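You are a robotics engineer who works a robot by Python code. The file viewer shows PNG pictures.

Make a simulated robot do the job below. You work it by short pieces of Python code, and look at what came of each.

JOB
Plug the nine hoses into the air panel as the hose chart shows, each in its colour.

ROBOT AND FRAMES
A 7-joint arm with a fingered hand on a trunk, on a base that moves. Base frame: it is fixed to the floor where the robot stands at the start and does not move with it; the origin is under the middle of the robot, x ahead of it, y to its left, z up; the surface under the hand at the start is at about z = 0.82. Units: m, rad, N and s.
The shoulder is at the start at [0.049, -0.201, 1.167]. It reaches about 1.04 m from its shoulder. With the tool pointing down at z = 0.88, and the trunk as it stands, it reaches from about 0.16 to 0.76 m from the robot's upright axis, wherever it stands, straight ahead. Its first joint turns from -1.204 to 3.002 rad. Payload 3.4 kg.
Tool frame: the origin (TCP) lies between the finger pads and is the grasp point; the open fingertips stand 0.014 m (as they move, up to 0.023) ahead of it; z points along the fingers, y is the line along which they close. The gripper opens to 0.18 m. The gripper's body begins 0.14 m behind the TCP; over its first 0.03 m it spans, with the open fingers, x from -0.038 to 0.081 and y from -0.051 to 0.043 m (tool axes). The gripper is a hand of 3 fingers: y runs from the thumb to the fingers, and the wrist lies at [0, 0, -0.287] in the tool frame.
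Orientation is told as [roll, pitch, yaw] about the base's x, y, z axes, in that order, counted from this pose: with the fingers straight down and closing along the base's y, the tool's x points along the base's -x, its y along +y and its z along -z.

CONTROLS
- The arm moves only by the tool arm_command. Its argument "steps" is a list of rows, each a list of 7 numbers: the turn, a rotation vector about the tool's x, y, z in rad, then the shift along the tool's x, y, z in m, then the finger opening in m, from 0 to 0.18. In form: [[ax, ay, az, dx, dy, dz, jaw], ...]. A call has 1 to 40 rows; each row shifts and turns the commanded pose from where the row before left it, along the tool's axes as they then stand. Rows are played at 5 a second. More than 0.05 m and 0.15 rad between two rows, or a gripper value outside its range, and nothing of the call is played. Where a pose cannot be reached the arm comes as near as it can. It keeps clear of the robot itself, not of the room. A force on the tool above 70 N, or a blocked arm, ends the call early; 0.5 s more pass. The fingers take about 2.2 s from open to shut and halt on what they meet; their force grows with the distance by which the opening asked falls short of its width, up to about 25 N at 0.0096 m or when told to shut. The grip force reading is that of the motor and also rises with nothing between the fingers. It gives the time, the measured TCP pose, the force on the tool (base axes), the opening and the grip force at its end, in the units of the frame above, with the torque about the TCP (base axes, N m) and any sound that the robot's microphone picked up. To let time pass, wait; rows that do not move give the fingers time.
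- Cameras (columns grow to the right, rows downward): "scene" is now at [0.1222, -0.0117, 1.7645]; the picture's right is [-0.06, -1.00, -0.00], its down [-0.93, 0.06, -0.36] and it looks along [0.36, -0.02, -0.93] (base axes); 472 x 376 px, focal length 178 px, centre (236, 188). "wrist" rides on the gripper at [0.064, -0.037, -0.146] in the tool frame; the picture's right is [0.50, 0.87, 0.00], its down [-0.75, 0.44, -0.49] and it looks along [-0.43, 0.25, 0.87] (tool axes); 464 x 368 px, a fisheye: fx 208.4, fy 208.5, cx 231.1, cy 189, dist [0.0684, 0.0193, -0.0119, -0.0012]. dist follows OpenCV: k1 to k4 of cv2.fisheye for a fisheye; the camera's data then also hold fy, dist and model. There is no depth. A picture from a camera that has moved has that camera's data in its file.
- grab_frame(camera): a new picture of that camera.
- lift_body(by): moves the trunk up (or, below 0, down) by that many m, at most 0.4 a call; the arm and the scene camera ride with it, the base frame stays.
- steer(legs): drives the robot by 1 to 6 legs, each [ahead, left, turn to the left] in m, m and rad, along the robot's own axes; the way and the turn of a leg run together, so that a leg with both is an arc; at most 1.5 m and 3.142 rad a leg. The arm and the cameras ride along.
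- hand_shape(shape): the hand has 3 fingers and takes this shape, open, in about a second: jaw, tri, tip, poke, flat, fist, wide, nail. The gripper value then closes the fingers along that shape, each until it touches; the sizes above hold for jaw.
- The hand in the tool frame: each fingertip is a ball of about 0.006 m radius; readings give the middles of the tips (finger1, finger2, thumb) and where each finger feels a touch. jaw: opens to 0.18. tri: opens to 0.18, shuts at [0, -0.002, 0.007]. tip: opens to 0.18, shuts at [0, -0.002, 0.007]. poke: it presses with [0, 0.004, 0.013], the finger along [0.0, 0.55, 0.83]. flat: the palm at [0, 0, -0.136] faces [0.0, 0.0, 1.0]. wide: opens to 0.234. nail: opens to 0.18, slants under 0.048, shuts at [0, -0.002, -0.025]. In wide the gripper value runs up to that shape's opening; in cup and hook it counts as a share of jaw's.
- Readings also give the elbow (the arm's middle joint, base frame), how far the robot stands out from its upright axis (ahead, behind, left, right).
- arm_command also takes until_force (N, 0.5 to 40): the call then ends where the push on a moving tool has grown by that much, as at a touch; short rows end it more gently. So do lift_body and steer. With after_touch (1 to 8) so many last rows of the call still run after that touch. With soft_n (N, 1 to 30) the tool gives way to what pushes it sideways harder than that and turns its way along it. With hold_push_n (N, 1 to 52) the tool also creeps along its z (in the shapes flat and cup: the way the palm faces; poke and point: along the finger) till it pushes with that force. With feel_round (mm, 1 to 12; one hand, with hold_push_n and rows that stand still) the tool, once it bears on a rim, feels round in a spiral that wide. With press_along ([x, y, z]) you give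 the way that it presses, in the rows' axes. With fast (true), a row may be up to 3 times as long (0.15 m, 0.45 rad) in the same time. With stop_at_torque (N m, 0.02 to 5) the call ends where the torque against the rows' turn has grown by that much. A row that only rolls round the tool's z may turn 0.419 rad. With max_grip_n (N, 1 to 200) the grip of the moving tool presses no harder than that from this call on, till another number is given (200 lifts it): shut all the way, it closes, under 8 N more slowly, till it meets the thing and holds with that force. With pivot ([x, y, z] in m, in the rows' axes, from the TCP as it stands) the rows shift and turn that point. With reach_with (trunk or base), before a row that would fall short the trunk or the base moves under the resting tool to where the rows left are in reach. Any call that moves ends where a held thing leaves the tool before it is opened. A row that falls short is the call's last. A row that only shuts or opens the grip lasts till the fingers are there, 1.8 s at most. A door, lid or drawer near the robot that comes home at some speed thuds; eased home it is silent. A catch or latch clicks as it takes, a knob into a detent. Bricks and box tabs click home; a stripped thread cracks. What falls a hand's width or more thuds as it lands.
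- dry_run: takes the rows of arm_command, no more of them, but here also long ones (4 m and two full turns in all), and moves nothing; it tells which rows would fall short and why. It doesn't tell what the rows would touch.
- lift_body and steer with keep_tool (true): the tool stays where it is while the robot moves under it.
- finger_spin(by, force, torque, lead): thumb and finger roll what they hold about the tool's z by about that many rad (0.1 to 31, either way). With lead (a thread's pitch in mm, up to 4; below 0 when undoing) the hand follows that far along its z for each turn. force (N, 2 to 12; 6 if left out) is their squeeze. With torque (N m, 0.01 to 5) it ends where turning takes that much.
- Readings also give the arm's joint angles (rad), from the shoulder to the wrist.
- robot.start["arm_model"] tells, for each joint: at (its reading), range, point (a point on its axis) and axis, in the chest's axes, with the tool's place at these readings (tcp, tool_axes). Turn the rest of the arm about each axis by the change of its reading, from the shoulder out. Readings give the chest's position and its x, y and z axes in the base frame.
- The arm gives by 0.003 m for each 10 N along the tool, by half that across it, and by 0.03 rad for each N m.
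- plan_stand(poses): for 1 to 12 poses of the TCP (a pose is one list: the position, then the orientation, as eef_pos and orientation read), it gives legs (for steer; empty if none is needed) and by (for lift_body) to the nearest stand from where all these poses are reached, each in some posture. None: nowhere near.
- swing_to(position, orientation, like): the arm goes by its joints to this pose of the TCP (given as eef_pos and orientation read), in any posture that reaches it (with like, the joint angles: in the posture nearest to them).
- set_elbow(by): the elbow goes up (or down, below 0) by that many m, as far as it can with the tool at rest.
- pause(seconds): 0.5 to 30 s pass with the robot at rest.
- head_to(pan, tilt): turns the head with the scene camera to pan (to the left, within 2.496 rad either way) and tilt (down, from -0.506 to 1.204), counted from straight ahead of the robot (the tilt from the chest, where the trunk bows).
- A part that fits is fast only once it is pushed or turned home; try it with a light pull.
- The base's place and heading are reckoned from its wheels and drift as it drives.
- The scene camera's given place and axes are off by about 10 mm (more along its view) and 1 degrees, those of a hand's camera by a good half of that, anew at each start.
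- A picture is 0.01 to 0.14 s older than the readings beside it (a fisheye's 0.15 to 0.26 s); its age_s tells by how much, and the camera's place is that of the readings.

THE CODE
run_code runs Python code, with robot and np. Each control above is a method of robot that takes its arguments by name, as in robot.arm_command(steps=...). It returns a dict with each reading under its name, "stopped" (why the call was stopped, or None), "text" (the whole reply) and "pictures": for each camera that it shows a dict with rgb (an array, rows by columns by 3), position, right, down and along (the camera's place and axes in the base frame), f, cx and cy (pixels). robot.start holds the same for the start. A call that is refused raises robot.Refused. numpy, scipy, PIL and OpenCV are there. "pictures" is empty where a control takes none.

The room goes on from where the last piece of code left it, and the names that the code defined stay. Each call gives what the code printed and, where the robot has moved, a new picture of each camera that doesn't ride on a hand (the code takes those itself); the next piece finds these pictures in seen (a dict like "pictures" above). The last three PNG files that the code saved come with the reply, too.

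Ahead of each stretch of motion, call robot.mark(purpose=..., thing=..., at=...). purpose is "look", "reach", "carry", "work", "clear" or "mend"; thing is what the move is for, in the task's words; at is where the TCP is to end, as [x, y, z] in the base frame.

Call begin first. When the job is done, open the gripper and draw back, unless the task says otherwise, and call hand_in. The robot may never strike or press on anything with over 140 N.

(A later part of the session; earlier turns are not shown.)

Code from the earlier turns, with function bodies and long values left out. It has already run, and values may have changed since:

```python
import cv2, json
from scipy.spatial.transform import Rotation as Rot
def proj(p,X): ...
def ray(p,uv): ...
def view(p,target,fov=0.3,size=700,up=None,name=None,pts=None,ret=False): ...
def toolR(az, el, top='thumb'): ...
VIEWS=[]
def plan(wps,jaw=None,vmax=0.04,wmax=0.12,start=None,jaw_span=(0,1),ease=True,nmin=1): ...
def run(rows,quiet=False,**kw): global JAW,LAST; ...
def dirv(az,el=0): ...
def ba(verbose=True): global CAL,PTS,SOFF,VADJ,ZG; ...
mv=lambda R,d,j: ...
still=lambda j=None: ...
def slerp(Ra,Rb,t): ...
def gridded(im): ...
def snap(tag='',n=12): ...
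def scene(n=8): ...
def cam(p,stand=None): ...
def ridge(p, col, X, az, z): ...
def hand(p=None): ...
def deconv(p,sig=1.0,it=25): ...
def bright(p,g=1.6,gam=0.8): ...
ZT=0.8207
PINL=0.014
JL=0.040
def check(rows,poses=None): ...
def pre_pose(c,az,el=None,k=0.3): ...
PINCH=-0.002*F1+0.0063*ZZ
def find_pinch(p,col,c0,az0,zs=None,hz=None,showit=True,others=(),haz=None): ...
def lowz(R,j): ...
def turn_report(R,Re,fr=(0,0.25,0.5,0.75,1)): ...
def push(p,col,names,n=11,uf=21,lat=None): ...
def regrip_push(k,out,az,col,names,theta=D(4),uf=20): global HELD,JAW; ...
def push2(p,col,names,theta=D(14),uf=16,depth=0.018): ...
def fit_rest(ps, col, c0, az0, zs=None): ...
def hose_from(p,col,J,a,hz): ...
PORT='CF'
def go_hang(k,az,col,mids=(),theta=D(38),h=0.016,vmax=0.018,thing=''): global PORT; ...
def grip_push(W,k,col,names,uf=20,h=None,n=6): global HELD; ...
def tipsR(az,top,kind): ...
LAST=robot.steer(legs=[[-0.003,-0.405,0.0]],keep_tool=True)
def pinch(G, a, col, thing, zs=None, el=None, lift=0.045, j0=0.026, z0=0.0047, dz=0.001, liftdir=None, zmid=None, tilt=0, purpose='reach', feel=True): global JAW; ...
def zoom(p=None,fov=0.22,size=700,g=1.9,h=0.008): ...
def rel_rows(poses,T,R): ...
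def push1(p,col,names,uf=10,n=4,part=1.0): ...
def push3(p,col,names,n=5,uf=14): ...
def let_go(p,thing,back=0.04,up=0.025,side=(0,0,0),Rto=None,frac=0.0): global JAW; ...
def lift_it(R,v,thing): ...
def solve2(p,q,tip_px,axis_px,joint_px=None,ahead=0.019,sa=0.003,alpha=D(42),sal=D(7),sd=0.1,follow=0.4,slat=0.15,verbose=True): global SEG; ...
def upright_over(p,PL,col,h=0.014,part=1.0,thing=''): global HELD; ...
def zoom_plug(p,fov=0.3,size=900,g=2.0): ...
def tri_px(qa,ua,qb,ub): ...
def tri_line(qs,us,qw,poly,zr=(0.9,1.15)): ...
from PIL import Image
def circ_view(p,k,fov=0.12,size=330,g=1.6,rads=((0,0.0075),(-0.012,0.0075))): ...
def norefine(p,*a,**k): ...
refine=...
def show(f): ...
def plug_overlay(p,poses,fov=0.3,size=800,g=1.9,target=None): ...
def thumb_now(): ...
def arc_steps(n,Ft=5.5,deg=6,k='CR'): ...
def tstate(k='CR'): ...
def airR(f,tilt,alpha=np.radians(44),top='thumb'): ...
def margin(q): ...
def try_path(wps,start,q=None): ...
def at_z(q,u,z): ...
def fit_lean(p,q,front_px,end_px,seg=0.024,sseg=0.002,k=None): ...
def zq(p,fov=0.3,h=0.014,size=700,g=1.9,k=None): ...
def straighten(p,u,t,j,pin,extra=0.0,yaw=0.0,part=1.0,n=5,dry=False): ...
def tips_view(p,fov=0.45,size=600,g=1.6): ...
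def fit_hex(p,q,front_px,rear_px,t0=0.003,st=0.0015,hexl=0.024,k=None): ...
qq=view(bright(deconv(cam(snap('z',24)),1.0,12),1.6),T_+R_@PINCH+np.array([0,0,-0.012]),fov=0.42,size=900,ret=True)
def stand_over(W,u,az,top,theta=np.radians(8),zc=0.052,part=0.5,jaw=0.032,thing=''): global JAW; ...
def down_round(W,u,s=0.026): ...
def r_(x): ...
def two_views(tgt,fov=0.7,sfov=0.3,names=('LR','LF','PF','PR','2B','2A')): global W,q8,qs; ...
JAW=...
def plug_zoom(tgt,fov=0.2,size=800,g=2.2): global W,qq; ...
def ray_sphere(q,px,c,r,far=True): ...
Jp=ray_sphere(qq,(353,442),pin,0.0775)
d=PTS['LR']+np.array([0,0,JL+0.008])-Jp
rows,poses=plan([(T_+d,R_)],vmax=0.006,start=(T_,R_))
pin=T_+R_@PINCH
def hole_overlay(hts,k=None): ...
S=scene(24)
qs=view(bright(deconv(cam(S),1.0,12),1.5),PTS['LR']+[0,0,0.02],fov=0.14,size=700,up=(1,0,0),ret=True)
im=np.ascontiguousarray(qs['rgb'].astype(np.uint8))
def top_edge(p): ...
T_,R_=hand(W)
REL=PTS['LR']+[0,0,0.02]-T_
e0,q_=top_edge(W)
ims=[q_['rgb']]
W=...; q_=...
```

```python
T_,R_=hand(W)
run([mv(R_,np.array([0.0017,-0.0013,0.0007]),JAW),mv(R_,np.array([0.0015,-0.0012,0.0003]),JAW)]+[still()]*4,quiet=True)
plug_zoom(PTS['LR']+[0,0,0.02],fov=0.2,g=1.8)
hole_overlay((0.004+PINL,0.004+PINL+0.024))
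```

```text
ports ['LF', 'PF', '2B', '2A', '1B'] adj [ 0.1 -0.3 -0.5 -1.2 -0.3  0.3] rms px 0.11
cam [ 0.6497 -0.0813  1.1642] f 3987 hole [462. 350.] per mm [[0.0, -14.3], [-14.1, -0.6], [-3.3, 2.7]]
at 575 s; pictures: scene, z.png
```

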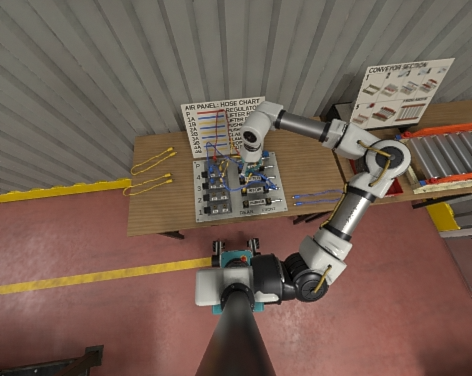

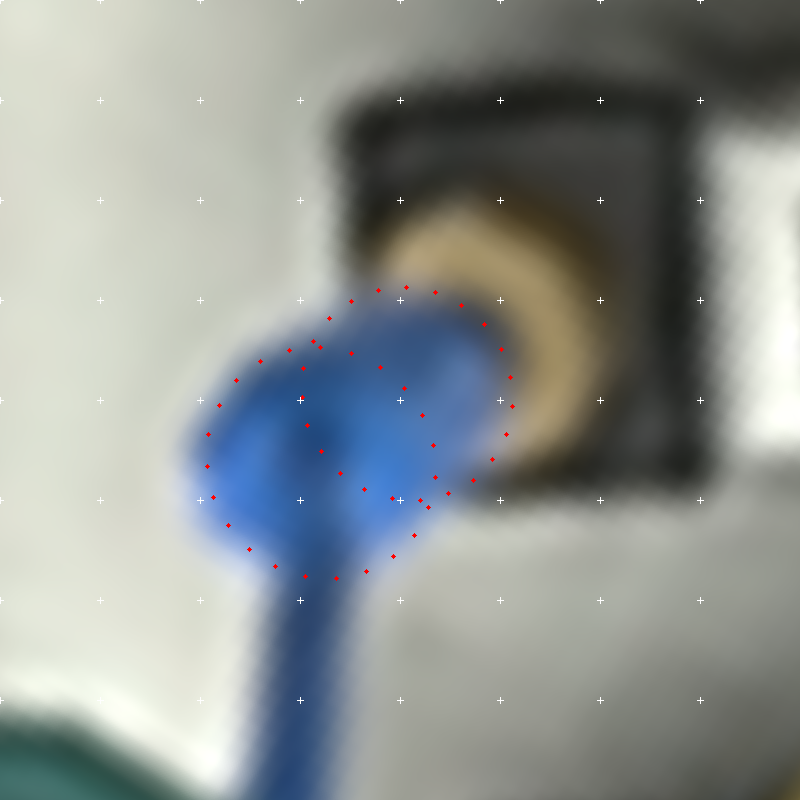

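```python
run([mv(R_,np.array([0,-0.0003,-0.003]),JAW),mv(R_,np.array([0,0,-0.003]),JAW),mv(R_,np.array([0,0,-0.003]),JAW),mv(R_,np.array([0,0,-0.002]),JAW)]+[still()]*3,quiet=True)
print(LAST['mean force'])
plug_zoom(PTS['LR']+[0,0,0.02],fov=0.2,g=1.8)
hole_overlay((-0.004+PINL,-0.004+PINL+0.024))
```

```text
[-0.04, -0.15, -0.29]
ports ['LF', 'PF', '2B', '1B'] adj [ 0.   0.  -0.3 -0.8 -0.2 -1.1] rms px 0.09
cam [ 0.6495 -0.0814  1.1538] f 3987 hole [467. 347.] per mm [[0.0, -14.8], [-14.6, -0.7], [-3.6, 2.9]]
at 576 s; pictures: scene, z.png
```

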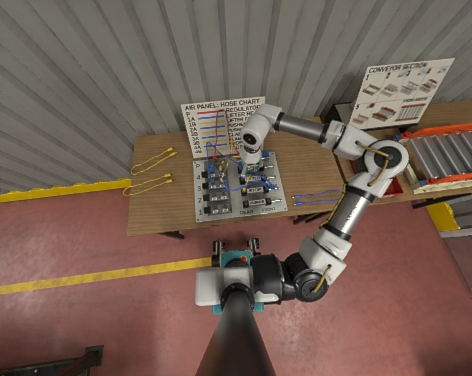

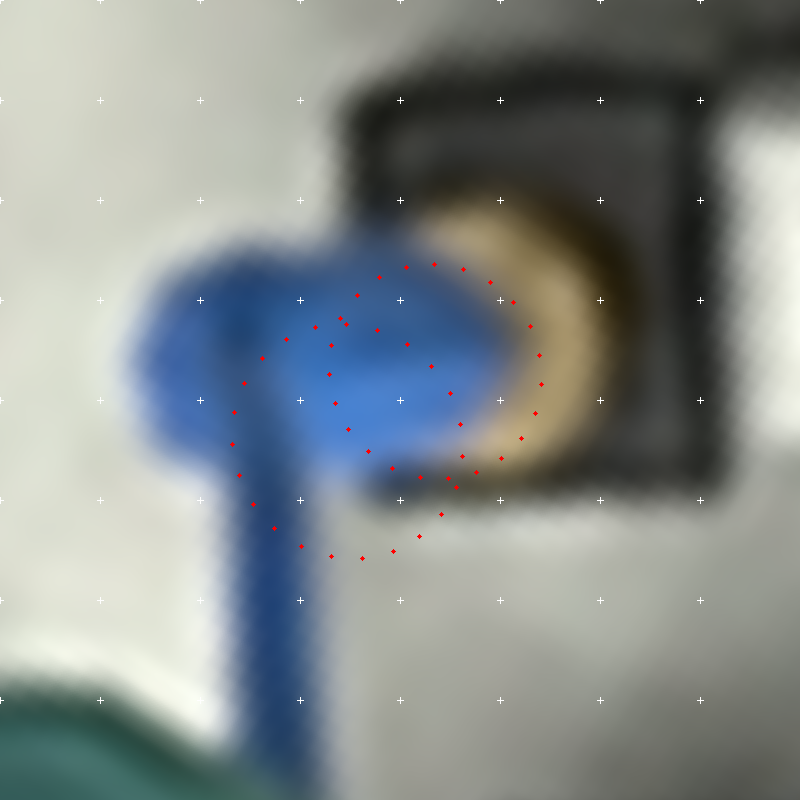

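```python
u,t,j,pin=fit_hex(W,qq,(400,345),(250,358))
T_,R_=hand(W)
Rv=toolR(np.radians(24),np.radians(90),'thumb')
c0=PTS['LR']+np.array([0.003,0.002,0.054]); pg=c0-Rv@np.array([0,0,0.0065])
h1=np.array([-0.008,-0.004,-0.006])
r1=[mv(R_,h1*0.5,JAW),mv(R_,h1*0.5,JAW),mv(R_,np.array([0,0,-0.001]),0.012),mv(R_,np.array([0.001,0,-0.002]),0.02)]
T1=T_+h1+np.array([0.001,0,-0.003])
r2,poses=plan([((T1+pg)/2+np.array([0,0,0.002]),slerp(R_,Rv,0.5)),(pg,Rv)],vmax=0.012,wmax=0.08,start=(T1,R_))
for i,r in enumerate(r2): r[6]=0.024 if i<len(r2)//2 else 0.032
if check(r1+r2):
    robot.mark(purpose='reach',thing='blue plug at LIFTER REAR',at=[float(x) for x in PTS['LR']+[0,0,0.032]])
    run(r1+r2+[still(0.032)]*2,quiet=True); JAW=0.032
    print(LAST['stopped'],LAST.get('mean force'),LAST.get('touch'),LAST.get('heard'))
plug_zoom(PTS['LR']+[0,0,0.025],fov=0.6,size=900,g=1.7)
```

```text
u [0.15 0.18 0.97] lean 13 pin in 2.7 joint-port [ 5.6  6.6 36.3] seg [ 27.7  27.  -76.9] len 86.1 cost 0.5
12 every row is in reach
None [-0.16, -0.15, 0.53] None None
ports ['LR', 'LF', 'PR'] adj [ 0.2 -0.8  1.  -0.7  0.4 -0.6] rms px 0.18
cam [ 0.666  -0.0638  1.0981] f 1455 hole [486. 400.] per mm [[0.0, -6.6], [-6.8, -0.5], [-1.6, 2.3]]
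at 579 s; pictures: scene, z.png
```

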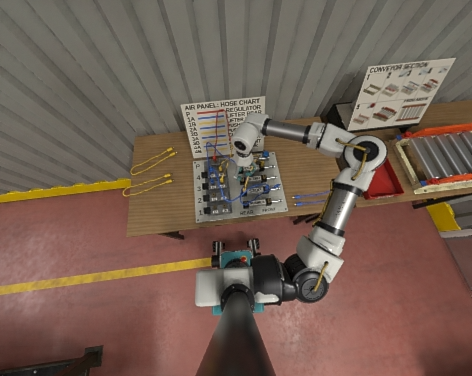

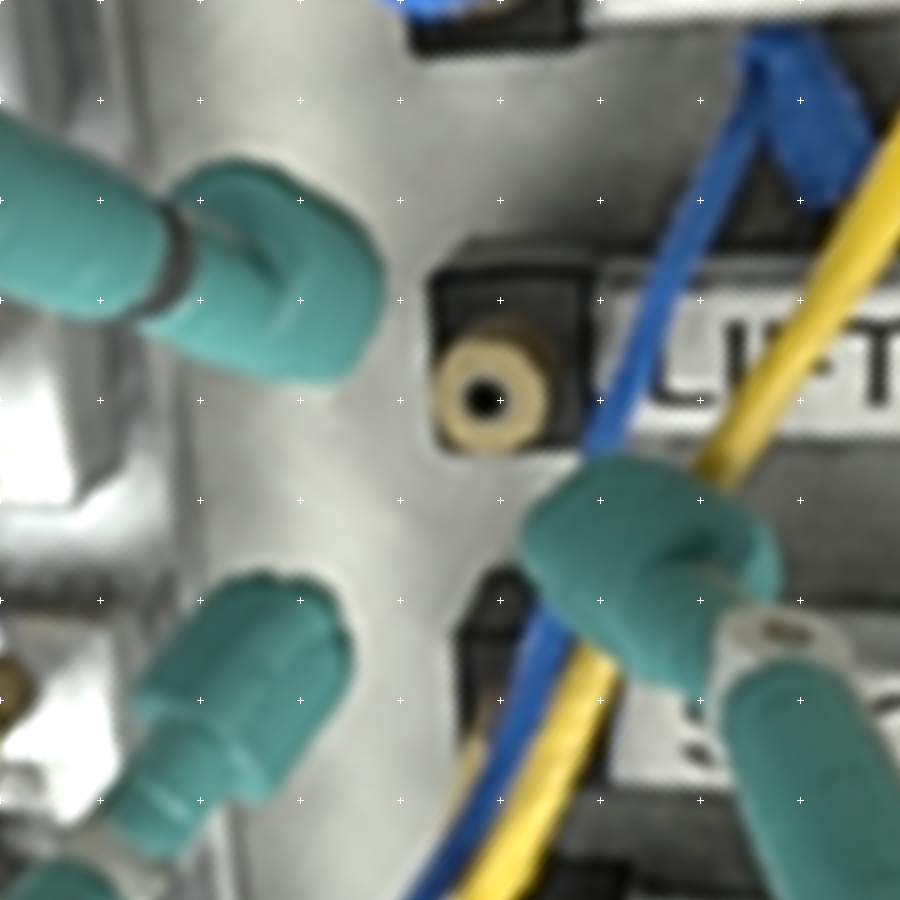

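```python
Jp=at_z(qq,(768,62),0.837); print('joint',Jp.round(4))
C=np.array(qq['position'])
for el in (40,44,48):
    out=[]
    for px in [(700,200),(640,350),(600,450),(535,640),(490,770),(420,900)]:
        d=ray(qq,px); d/=np.linalg.norm(d); ss=np.linspace(0.13,0.28,800); X=C+ss[:,None]*d
        e=np.degrees(np.arctan2(X[:,2]-Jp[2],np.linalg.norm(X[:,:2]-Jp[:2],axis=1))); i=np.argmin(abs(e-el)); out.append(X[i].round(3).tolist())
    print(el,out)
Image.fromarray(np.clip(np.asarray(bright(W,1.4)['rgb']),0,255).astype(np.uint8)).resize((1160,920),Image.LANCZOS).save('w.png')
S=scene(16)
qs=view(bright(deconv(cam(S),1.0,12),1.3),np.array([0.56,-0.15,0.9]),fov=0.5,size=900,up=(1,0,0),ret=True)
Image.fromarray(gridded(np.asarray(qs['rgb']).astype(np.uint8))).save('b.png')
```

```text
joint [ 0.6471 -0.0589  0.837 ]
40 [[0.626, -0.05, 0.856], [0.605, -0.043, 0.874], [0.592, -0.038, 0.886], [0.569, -0.032, 0.906], [0.554, -0.028, 0.919], [0.54, -0.021, 0.932]]
44 [[0.627, -0.05, 0.858], [0.607, -0.043, 0.879], [0.594, -0.039, 0.892], [0.572, -0.033, 0.913], [0.559, -0.03, 0.927], [0.546, -0.023, 0.94]]
48 [[0.627, -0.05, 0.861], [0.608, -0.044, 0.884], [0.596, -0.04, 0.897], [0.576, -0.035, 0.92], [0.564, -0.031, 0.935], [0.552, -0.025, 0.949]]
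at 579 s; pictures: w.png, b.png
```

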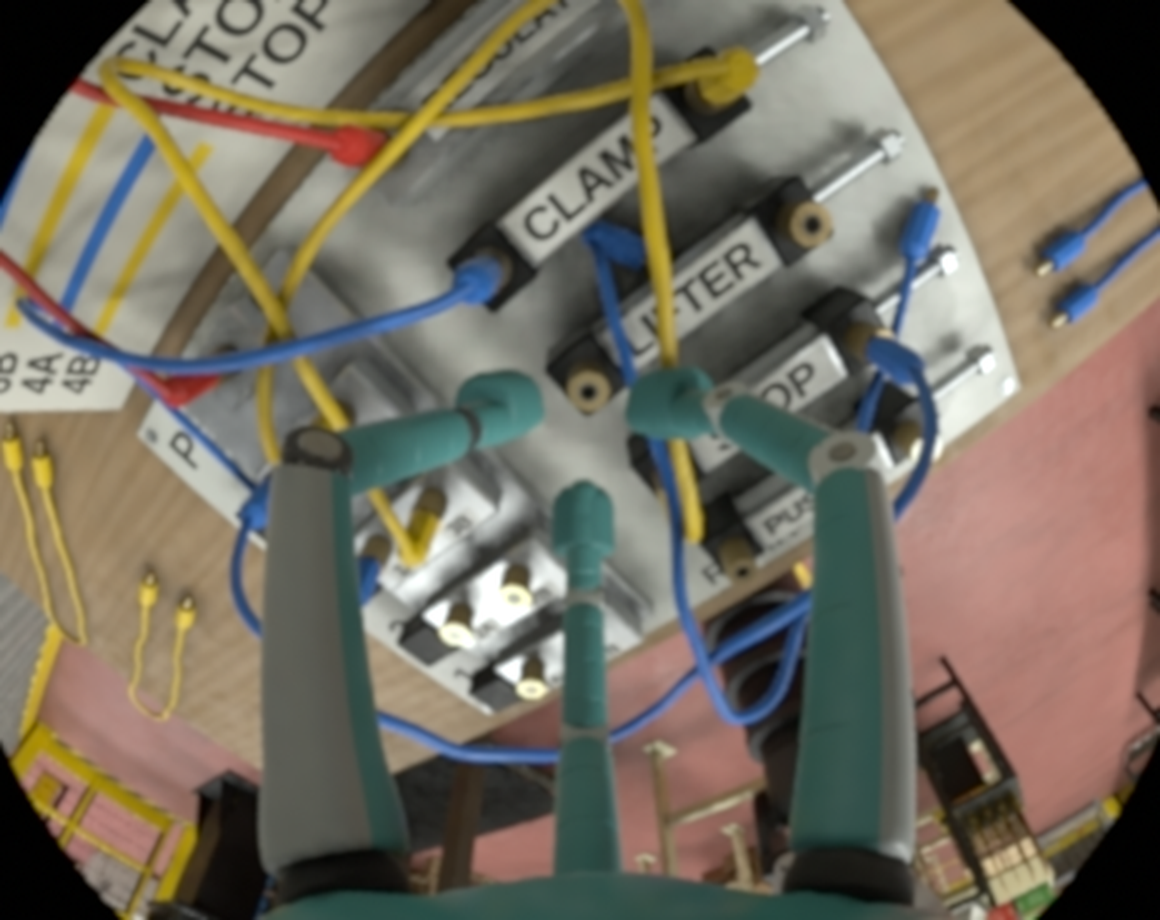

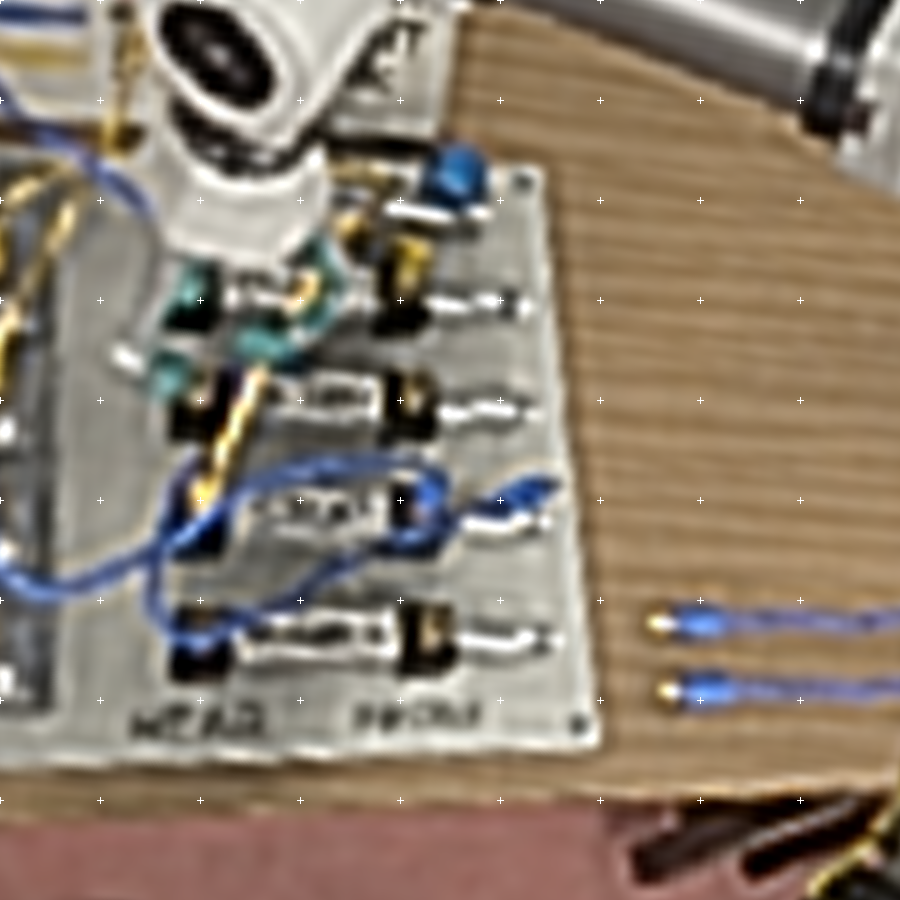

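```python
q7=view(bright(cam(W),1.5),[0.49,-0.03,0.98],fov=0.8,size=1000,up=(1,0,0),ret=True)
Image.fromarray(gridded(np.asarray(q7['rgb']).astype(np.uint8))).save('w.png')
cw=cam(W)
def px25(p): return np.array(p)/2.5-0.3
pl=[px25(p) for p in [(655,450),(675,530),(681,600),(700,660),(720,705),(740,720),(770,700),(790,660),(803,620)]]
pl1=[proj(q7,np.array(cw['position'])+0.2*ray(cw,p)) for p in pl]
print(np.round(pl1))
for u_ in [(185,470),(165,530),(152,580),(155,615),(180,638),(215,637),(260,615)]:
    print(u_,tri_line(qs,(u_[0]+7,u_[1]-6),q7,pl1,zr=(0.9,1.12)))
```

```text
[[ 639. -137.]
 [ 547.   67.]
 [ 457.  210.]
 [ 409.  346.]
 [ 386.  451.]
 [ 401.  502.]
 [ 477.  507.]
 [ 563.  466.]
 [ 639.  418.]]
(185, 470) (array([ 0.524, -0.01 ,  0.944]), np.float64(9.8))
(165, 530) (array([ 0.497, -0.003,  0.928]), np.float64(0.2))
(152, 580) (array([0.464, 0.003, 0.951]), np.float64(0.3))
(155, 615) (array([0.446, 0.001, 0.955]), np.float64(0.4))
(180, 638) (array([ 0.438, -0.012,  0.948]), np.float64(1.9))
(215, 637) (array([ 0.442, -0.029,  0.938]), np.float64(1.1))
(260, 615) (array([ 0.457, -0.052,  0.928]), np.float64(17.0))
at 579 s; pictures: w.png
```

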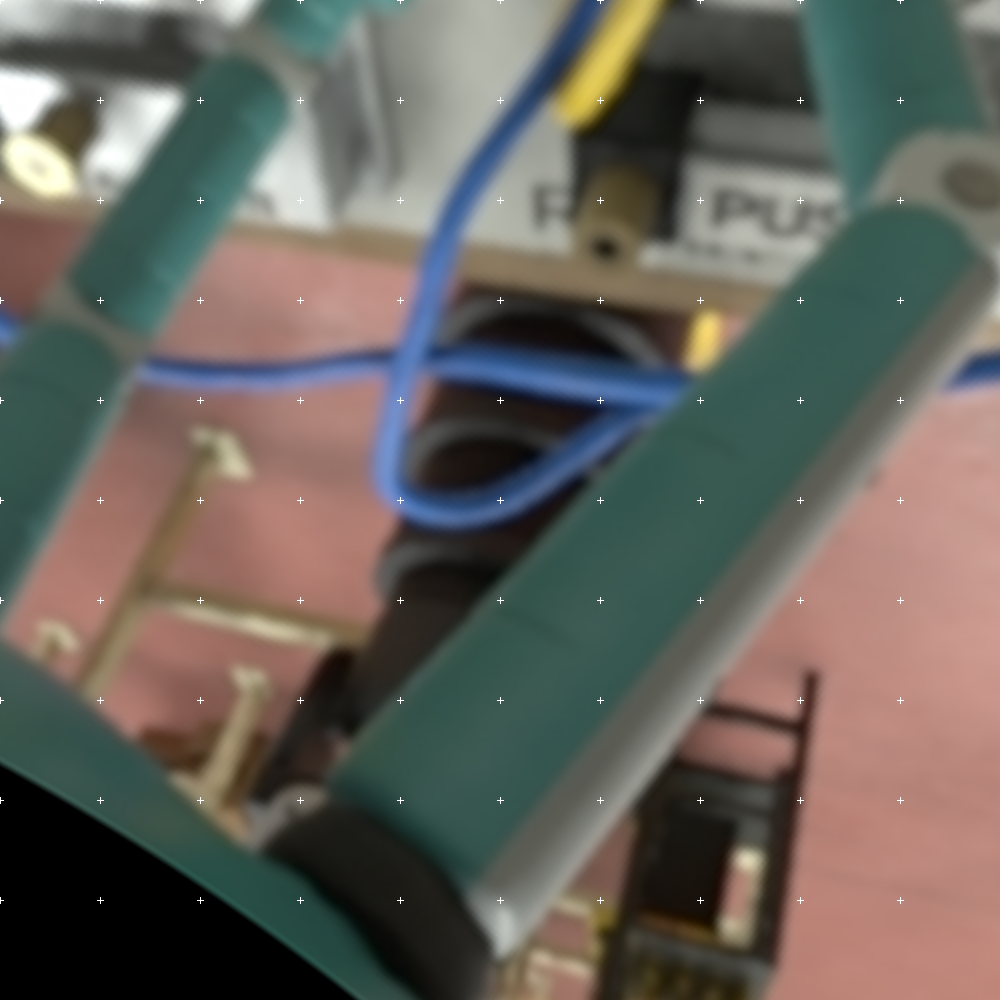

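```python
Wp,qp=W,qq
T_,R_=hand(W)
Rg=Rot.from_rotvec(dirv(np.radians(-16))*np.radians(8)).as_matrix()@toolR(np.radians(-16),np.radians(90),'thumb')
Gp=np.array([0.590,-0.0385,0.8955]); Tg=Gp-Rg@PINCH
rows,poses=plan([(T_+np.array([-0.001,-0.002,0.03]),slerp(R_,Rg,0.3)),(Tg+np.array([0,-0.002,0.062]),slerp(R_,Rg,0.9)),(Tg+np.array([0,0,0.03]),Rg)],jaw=0.036,vmax=0.012,wmax=0.11,start=(T_,R_))
if check(rows,poses):
    robot.mark(purpose='mend',thing='blue hose by LIFTER REAR',at=[float(x) for x in Tg])
    run(rows+[still(0.036)]*3,quiet=True); JAW=0.036
    print(LAST['stopped'],LAST.get('mean force'),LAST.get('touch'))
plug_zoom([0.60,-0.045,0.89],fov=0.6,size=1000,g=1.7)
T_,R_=hand(W)
for t_ in LAST['fingertips']: print((T_+R_@np.array(t_)).round(4))
```

```text
12 every row is in reach | model: end [ 1.88  0.77 -1.73  1.84 -1.39  1.39  1.33] err 0.0000
None [1.0, -0.73, 1.25] None
ports ['LR', 'LF', 'PF', '2B', '2A', '1A'] adj [ 0.4 -0.3  0.9 -1.8 -0.2 -0.2] rms px 0.12
cam [ 0.6076 -0.1356  1.0745] f 1616 hole [360. 510.] per mm [[0.0, -7.9], [-7.0, -0.1], [-3.5, 0.3]]
[ 0.575 -0.056  0.921]
[ 0.5867 -0.0158  0.9261]
[ 0.6165 -0.046   0.9229]
at 582 s; pictures: scene, z.png
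```

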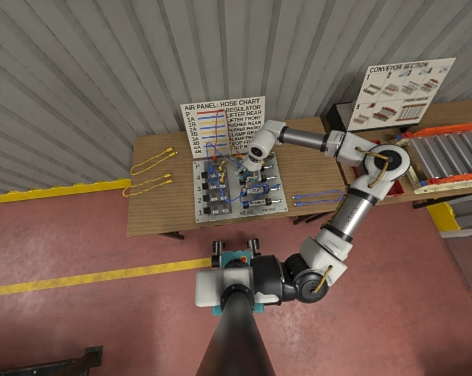

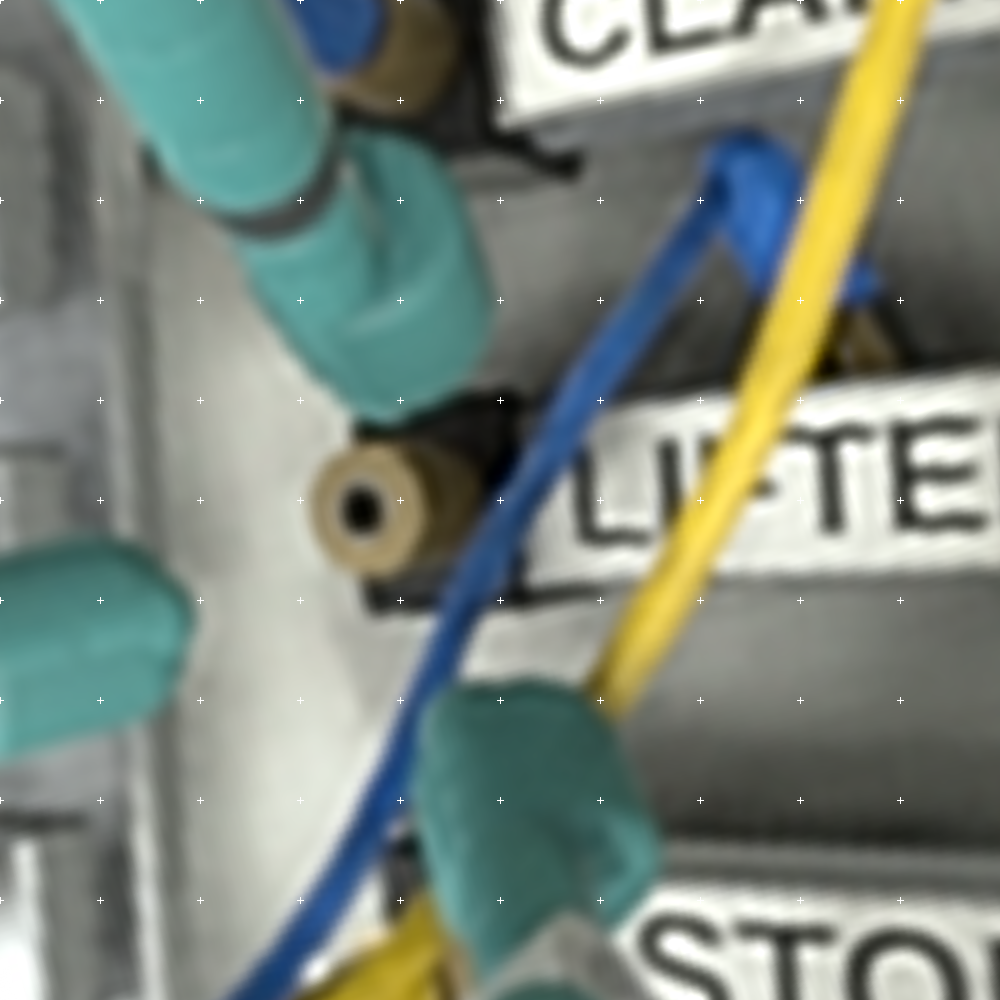

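```python
plp=[(768,62),(700,200),(640,350),(600,450),(535,640),(490,770),(420,900)]
for u_ in [(715,195),(640,305),(570,415),(490,550),(430,680),(380,810),(320,910),(250,995)]:
    print(u_,*tri_line(qq,u_,qp,plp,zr=(0.82,1.0)))
ply=[(900,130),(800,320),(715,470),(595,660),(530,800),(470,900)]
print('yellow at z=0.91',[at_z(qq,u_,0.91).round(3).tolist() for u_ in [(610,700),(700,530)]])
```

```text
(715, 195) [ 0.644 -0.058  0.843] 2.4
(640, 305) [ 0.627 -0.05   0.855] 0.6
(570, 415) [ 0.611 -0.045  0.868] 1.5
(490, 550) [ 0.593 -0.038  0.88 ] 1.4
(430, 680) [ 0.576 -0.034  0.888] 3.4
(380, 810) [ 0.559 -0.029  0.893] 0.4
(320, 910) [ 0.548 -0.026  0.904] 1.7
(250, 995) [ 0.54  -0.023  0.914] 1.6
yellow at z=0.91 [[0.579, -0.068, 0.91], [0.598, -0.079, 0.91]]
at 582 s; pictures: none, as the robot has not moved
```

```python
Gp=np.array([0.577,-0.034,0.887])
Rg=Rot.from_rotvec(dirv(np.radians(-14))*np.radians(4)).as_matrix()@toolR(np.radians(-14),np.radians(81),'thumb')
Tg=Gp-Rg@PINCH
rows,poses=plan([(Tg+np.array([0,0,0.018]),Rg),(Tg,Rg)],vmax=0.01,wmax=0.08,start=(T_,R_))
for r in rows: r[6]=0.032
if check(rows,poses):
    run(rows+[still(0.032)]*2,quiet=True); JAW=0.032
    print(LAST['stopped'],LAST.get('mean force'),LAST.get('touch'),LAST['eef_pos'],Tg.round(4))
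W=snap('LR pinch',16); refine(W,['LF','PF','PR','LR'])
Image.fromarray(tips_view(W,fov=0.6,size=900,g=1.9)).save('a.png')
```

```text
7 every row is in reach | model: end [ 1.92  0.7  -1.82  1.98 -1.58  1.34  1.52] err 0.0000
None [0.45, -0.44, 2.26] None [0.5768, -0.0338, 0.8929] [ 0.5779 -0.0347  0.8935]
ports ['LF', 'PF', 'LR'] adj [ 1.1 -0.4  1.1 -0.1 -0.6  0.1] rms px 0.05
at 585 s; pictures: scene, a.png
```

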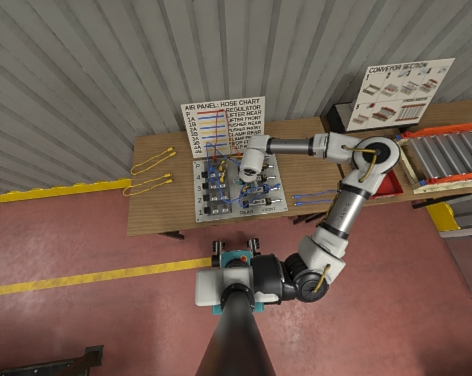

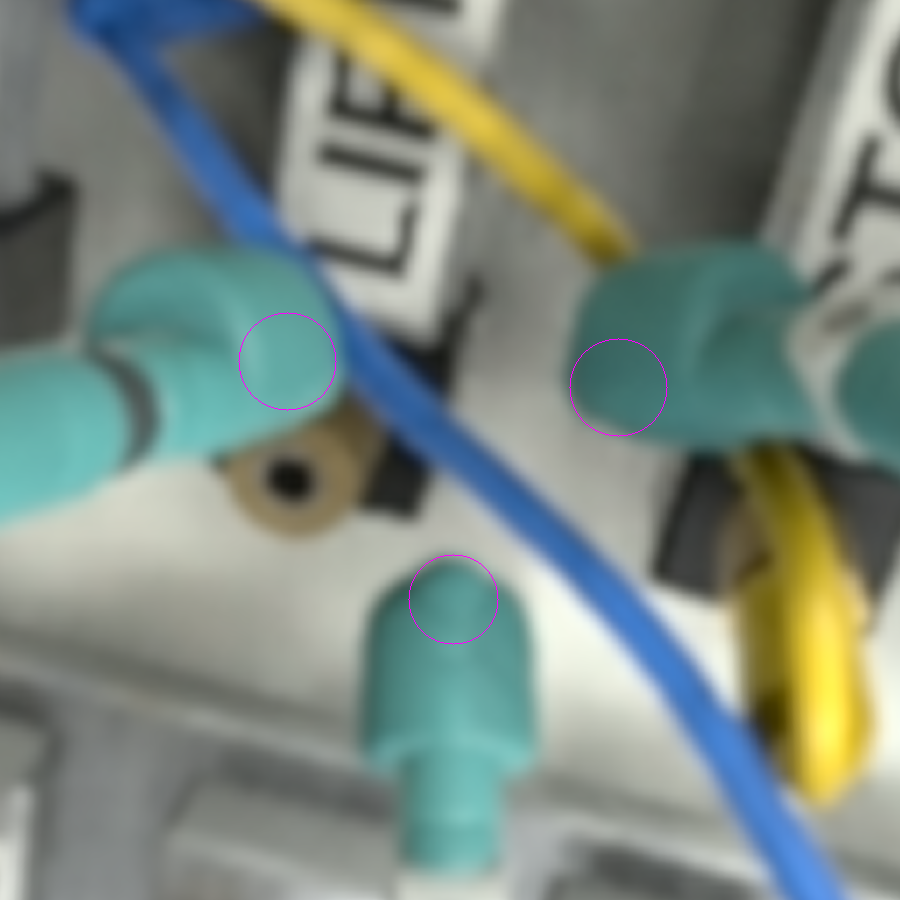

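```python
run([still(0.024),still(0.017),still(0.011),still(0.007),still(0.003),still(0.003)],quiet=True)
print(LAST['stopped'],LAST['gripper_width'],LAST['grasp_force'],LAST['contact_force'],LAST['fingertips'],JAW)
if LAST['grasp_force']>9 and LAST['gripper_width']>0.005:
    T_,R_=hand(W)
    Rn=toolR(np.radians(70),np.radians(55),'thumb')
    wps=[(T_+np.array([0,0,0.05]),R_),(np.array([0.578,-0.04,1.03]),slerp(R_,Rn,0.08)),(np.array([0.585,-0.09,1.125]),slerp(R_,Rn,0.25)),(np.array([0.63,-0.22,1.13]),slerp(R_,Rn,0.6)),(np.array([0.68,-0.305,1.04]),slerp(R_,Rn,0.9)),(np.array([0.69,-0.32,0.985]),Rn)]
    rows,poses=plan(wps,vmax=0.024,wmax=0.09,start=(T_,R_))
    if check(rows,poses):
        robot.mark(purpose='mend',thing='blue hose back onto the bench',at=[0.66,-0.42,0.84])
        run(rows+[still()]*2,quiet=True); print(LAST['stopped'],LAST['gripper_width'],LAST['grasp_force'],LAST['mean force'],LAST.get('heard'))
W=snap('view',12); refine(W)
Image.fromarray(np.clip(np.asarray(bright(W,1.4)['rgb']),0,255).astype(np.uint8)).resize((1160,920),Image.LANCZOS).save('w.png')
S=scene(12)
qs=view(bright(deconv(cam(S),1.0,12),1.3),np.array([0.58,-0.25,0.9]),fov=0.55,size=900,up=(1,0,0),ret=True)
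Image.fromarray(gridded(np.asarray(qs['rgb']).astype(np.uint8))).save('b.png')
```

```text
None 0.0151 25.2 [0.6, -0.6, 2.6] [[0.0097, 0.0024, 0.0056], [-0.0047, 0.0009, 0.0036], [-0.0003, -0.0095, 0.0049]] 0.003
27 every row is in reach | model: end [ 1.61  1.27 -1.45  1.33 -1.04  1.39 -1.2 ] err 0.0000
None 0.0146 25.0 [0.0, 0.21, -0.28] None
no ports
at 593 s; pictures: scene, w.png, b.png
```

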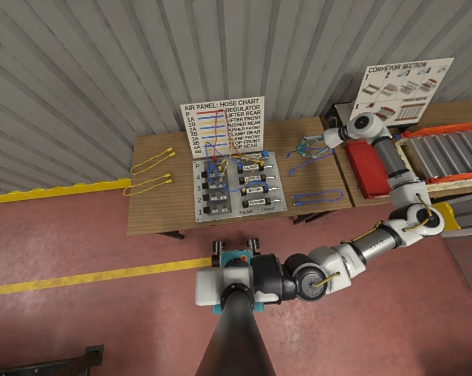

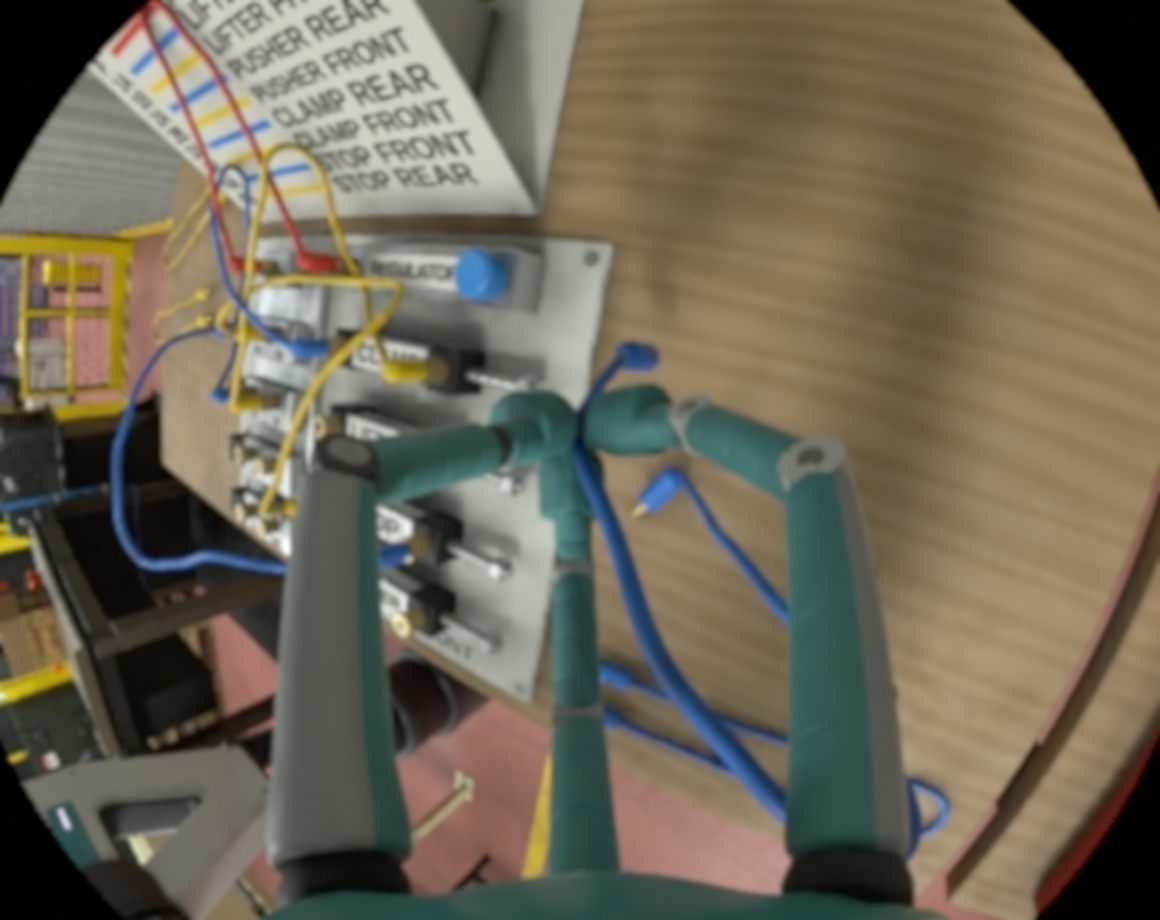

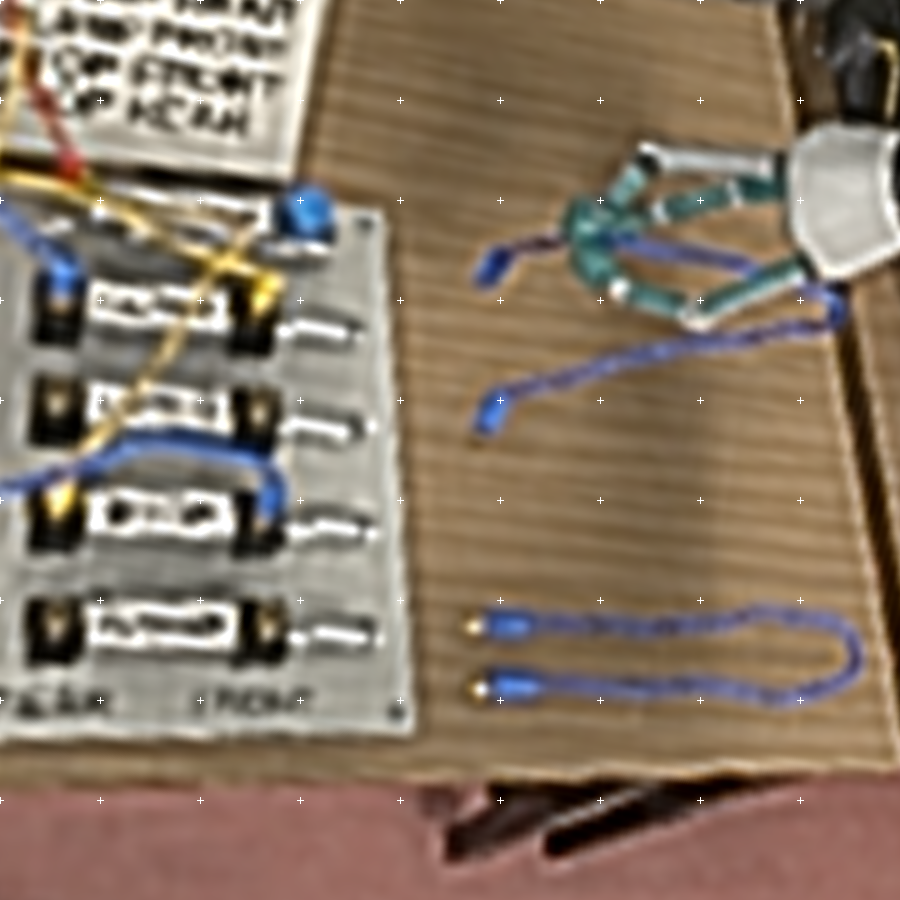

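```python
T_,R_=hand(W)
Rn=toolR(np.radians(86),np.radians(52),'thumb')
wps=[(np.array([0.690,-0.328,0.935]),slerp(R_,Rn,0.3)),(np.array([0.689,-0.365,0.878]),slerp(R_,Rn,0.7)),(np.array([0.688,-0.408,0.846]),Rn)]
rows,poses=plan(wps,vmax=0.016,wmax=0.09,start=(T_,R_))
pre,Rg=pre_pose([0.69,-0.31,ZT+0.007],np.radians(88))
r2,_=plan([(pre,Rg)],jaw=0.04,vmax=0.02,wmax=0.09,start=(wps[-1][0]+np.array([0,0,0.008]),Rn))
for r in r2: r[6]=0.04
rel=[still(0.014),mv(Rn,np.array([0,0,0.008]),0.03)]
JAW=0.003
if check(rows+rel+r2):
    run(rows+[still(0.003)]+rel+r2+[still(0.04)]*2,quiet=True); JAW=0.04; print(LAST['stopped'],LAST['mean force'],LAST.get('heard'))
W=snap('pre',12); refine(W)
Image.fromarray(np.clip(np.asarray(bright(W,1.4)['rgb']),0,255).astype(np.uint8)).resize((1160,920),Image.LANCZOS).save('w.png')
S=scene(12)
qs=view(bright(deconv(cam(S),1.0,12),1.3),np.array([0.6,-0.35,0.83]),fov=0.45,size=900,up=(1,0,0),ret=True)
Image.fromarray(gridded(np.asarray(qs['rgb']).astype(np.uint8))).save('b.png')
```

```text
21 every row is in reach
None [-0.01, 0.08, 0.19] None
no ports
at 598 s; pictures: scene, w.png, b.png
```

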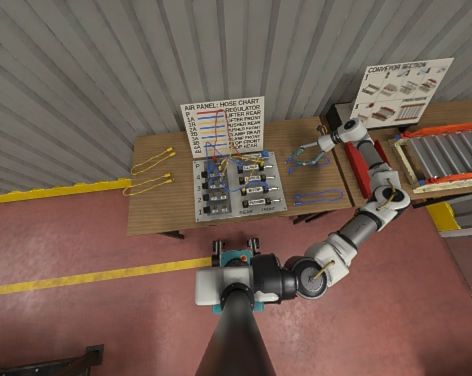

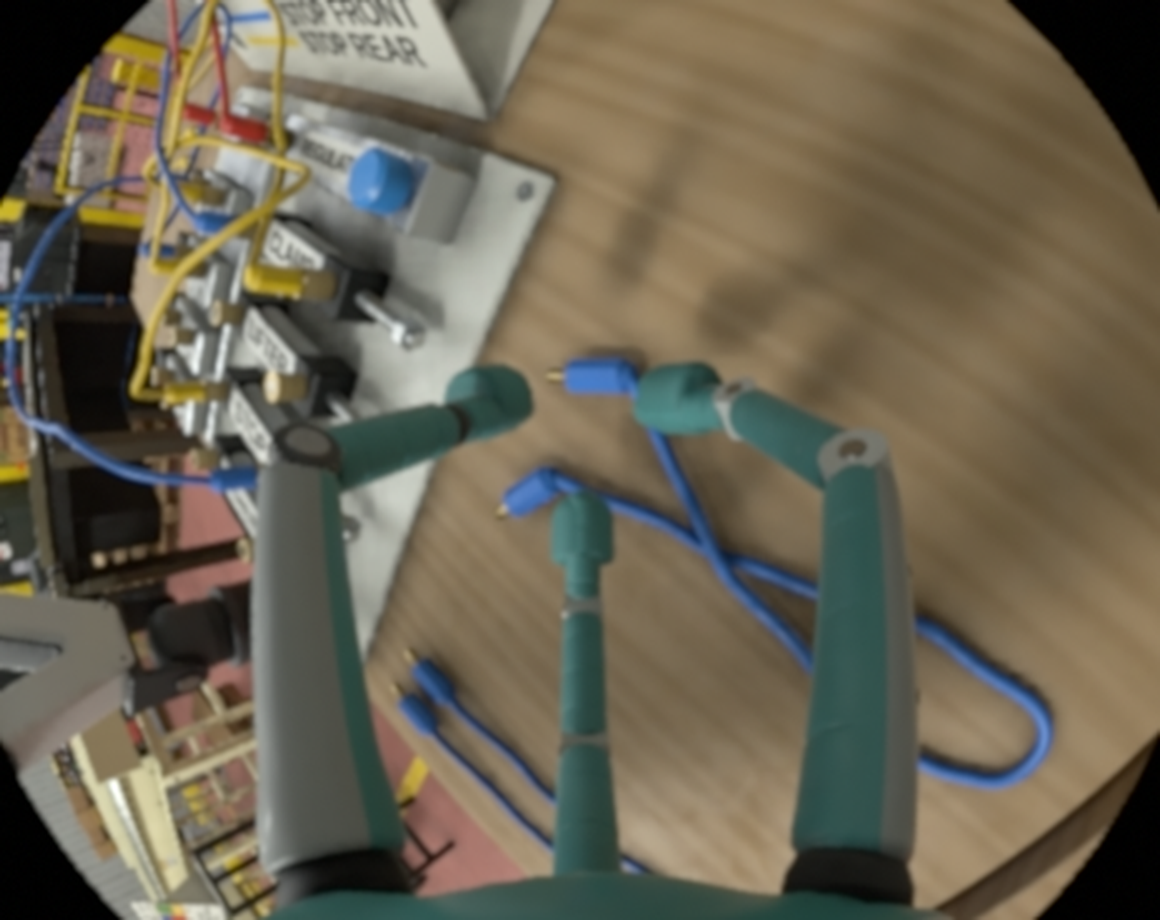

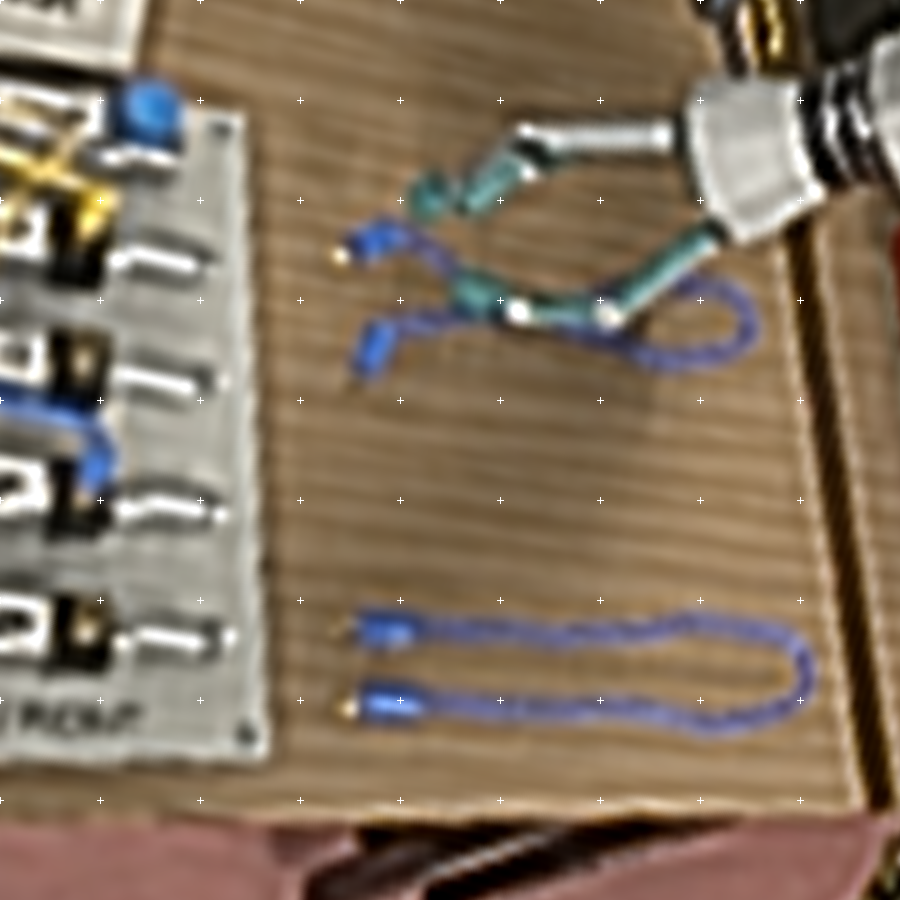

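```python
qq=view(bright(deconv(cam(W),1.0,12),1.6),np.array([0.68,-0.32,0.826]),fov=0.55,size=900,up=(1,0,0),ret=True)
Image.fromarray(gridded(np.asarray(qq['rgb']).astype(np.uint8))).save('z.png')
Vp=[v for v in VIEWS if v.get('tag')=='view'][-1]
show(hose_from); show(ridge)
print(qq['position'])
```

```text
hose_from
2: cam p call1 =>q np .array J float call2 L1 =>pts
3: range 4 call1 get_iter for_iter:to L7 =>i
4: pts -1 binary_subscr dirv a call1 i 0 compare_op:bool(==) pop_jump_if_false:to L2 0.012 jump_forward:to L3 0.006 * - =>('X', 'hz') X 2 =>None ridge ('q', 'col') ('X', 'a') hz call5 =>X
5: np .linalg .norm X call1 0.1 compare_op:bool(<) pop_jump_if_false:to L4 print 'hose hidden at' i call2 pts -1 binary_subscr dirv a call1 0.006 * - =>X
6: pts .append X call1 pts 0 binary_subscr X - =>('v', 'i') 0 compare_op:bool(>) pop_jump_if_false:to L5 np .arctan2 v 1 binary_subscr v 0 binary_subscr call2 jump_forward:to L6 a =>a jump_backward:to L1
3: end_for
7: np .array pts call1 =>('pts', 'pts') 1 binary_subscr pts -1 binary_subscr - =>('v', 'pts') 0 binary_subscr pts -1 binary_subscr - =>('v2', 'v') np .linalg .norm v call1 / v2 np .linalg .norm v2 call1 / + =>v np .arctan2 v 1 binary_subscr v 0 binary_subscr call2 =>('a', 'pts') 2 binary_subscr dirv a call1 pts 0 binary_subscr pts 2 binary_subscr - dirv a call1 @ BEHIND - 0.0045 - * + =>G
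8: print pts .round 4 call1 .tolist call0 'az %.0f' np .degrees a call1 % 'pinch' G .round 4 call1 call4 ('G', 'a') T2 return_value
ridge
27: np .cross L0 (0, 0, 1.0) dirv az call1 call2 =>l np .arange -0.007 0.007 0.0002 call3 =>ts np .array ts get_iter t swap L0 swap get_iter for_iter:to L2 =>t onz p proj ('p', 'X') call2 z call3 ('t', 'l') * + list_append jump_backward:to L1 end_for swap =>t call1 =>P proj ('p', 'P') call2 =>u
28: map_coordinates colmap ('p', 'col') call2 0 binary_subscr u None None build_slice 1 T2 binary_subscr u None None build_slice 0 T2 binary_subscr L2 1 ('order',) call3 =>m np .clip m 0.4 m .max call0 * - 0 None call3 =>('w', 'P') w None None build_slice None T2 binary_subscr * .sum 0 call1 w .sum call0 1e-09 + / return_value
None: swap
27: swap =>t reraise
[ 0.77466537 -0.40468702  1.02607302]
at 598 s; pictures: z.png
```

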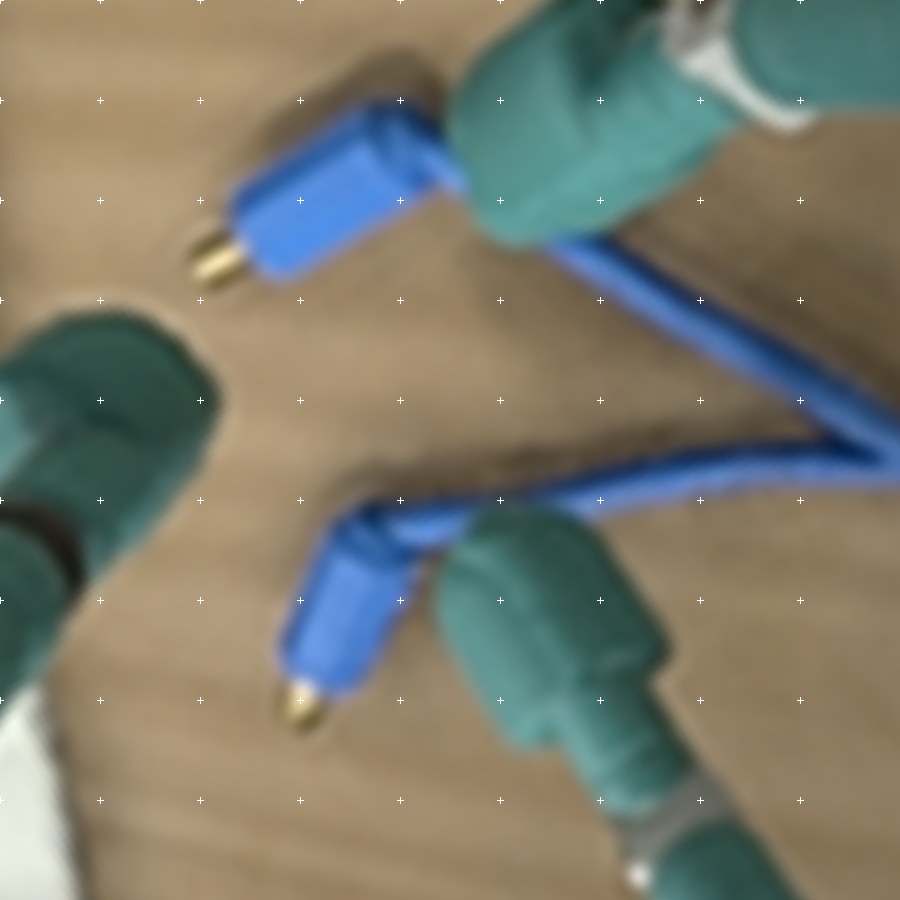

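```python
for nm,u_,z_ in [('ball',(208,266),0.826),('front',(256,236),0.8277),('rear',(398,147),0.8277),('rear up',(398,147),0.833),('h1',(450,175),0.828),('h2',(570,245),0.828),('h3',(720,335),0.828),('h4',(880,435),0.828),('p2 rear',(372,535),0.8277),('p2 h',(600,495),0.824)]:
    print(nm,at_z(qq,u_,z_).round(4))
print('scene',[at_z(qs,(u_[0]+8,u_[1]-8),0.828).round(3).tolist() for u_ in [(342,256),(395,235),(440,258)]])
Jp=at_z(qq,(410,143),0.829); Hh=at_z(qq,(720,335),0.828)
a=np.arctan2(*(Jp-Hh)[[1,0]]); print(Jp,np.degrees(a))
```

```text
ball [ 0.7037 -0.2802  0.826 ]
front [ 0.7099 -0.2898  0.8277]
rear [ 0.7251 -0.3129  0.8277]
rear up [ 0.7264 -0.3154  0.833 ]
h1 [ 0.722  -0.3208  0.828 ]
h2 [ 0.7141 -0.3384  0.828 ]
h3 [ 0.7042 -0.3597  0.828 ]
h4 [ 0.6934 -0.3817  0.828 ]
p2 rear [ 0.6643 -0.3076  0.8277]
p2 h [ 0.6759 -0.3429  0.824 ]
scene [[0.713, -0.29, 0.828], [0.733, -0.322, 0.828], [0.724, -0.35, 0.828]]
[ 0.72612137 -0.31534111  0.829     ] 63.68915369638832
at 598 s; pictures: none, as the robot has not moved
```

```python
a=np.radians(63.7); G=np.array([0.7255,-0.3147,0.826])-0.025*dirv(a)
ok=pinch(G,a,'b','blue hose for LIFTER REAR',j0=0.024,el=np.radians(54))
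print(ok)
W=snap('lifted',8); T_,R_=hand(W)
Image.fromarray(tips_view(W,fov=0.7,size=700)).save('a.png')
```

```text
11 every row is in reach
None touch [-0.95, -1.04, 2.11] z 0.8392 0.8364
None w 0.014 grip 23.9 F [-0.1, -0.7, 1.5] [[0.0074, 0.0024, 0.0048], [-0.0062, 0.0033, 0.0046], [-0.0002, -0.0091, 0.0048]] 603.0
None w 0.0128 grip 24.9 [[0.0063, 0.0001, 0.0057], [-0.0062, 0.0033, 0.0046], [-0.0003, -0.008, 0.005]] [1.785, 1.265, -1.998, 1.337, -0.829, 1.033, -1.326]
True
at 605 s; pictures: scene, a.png
```

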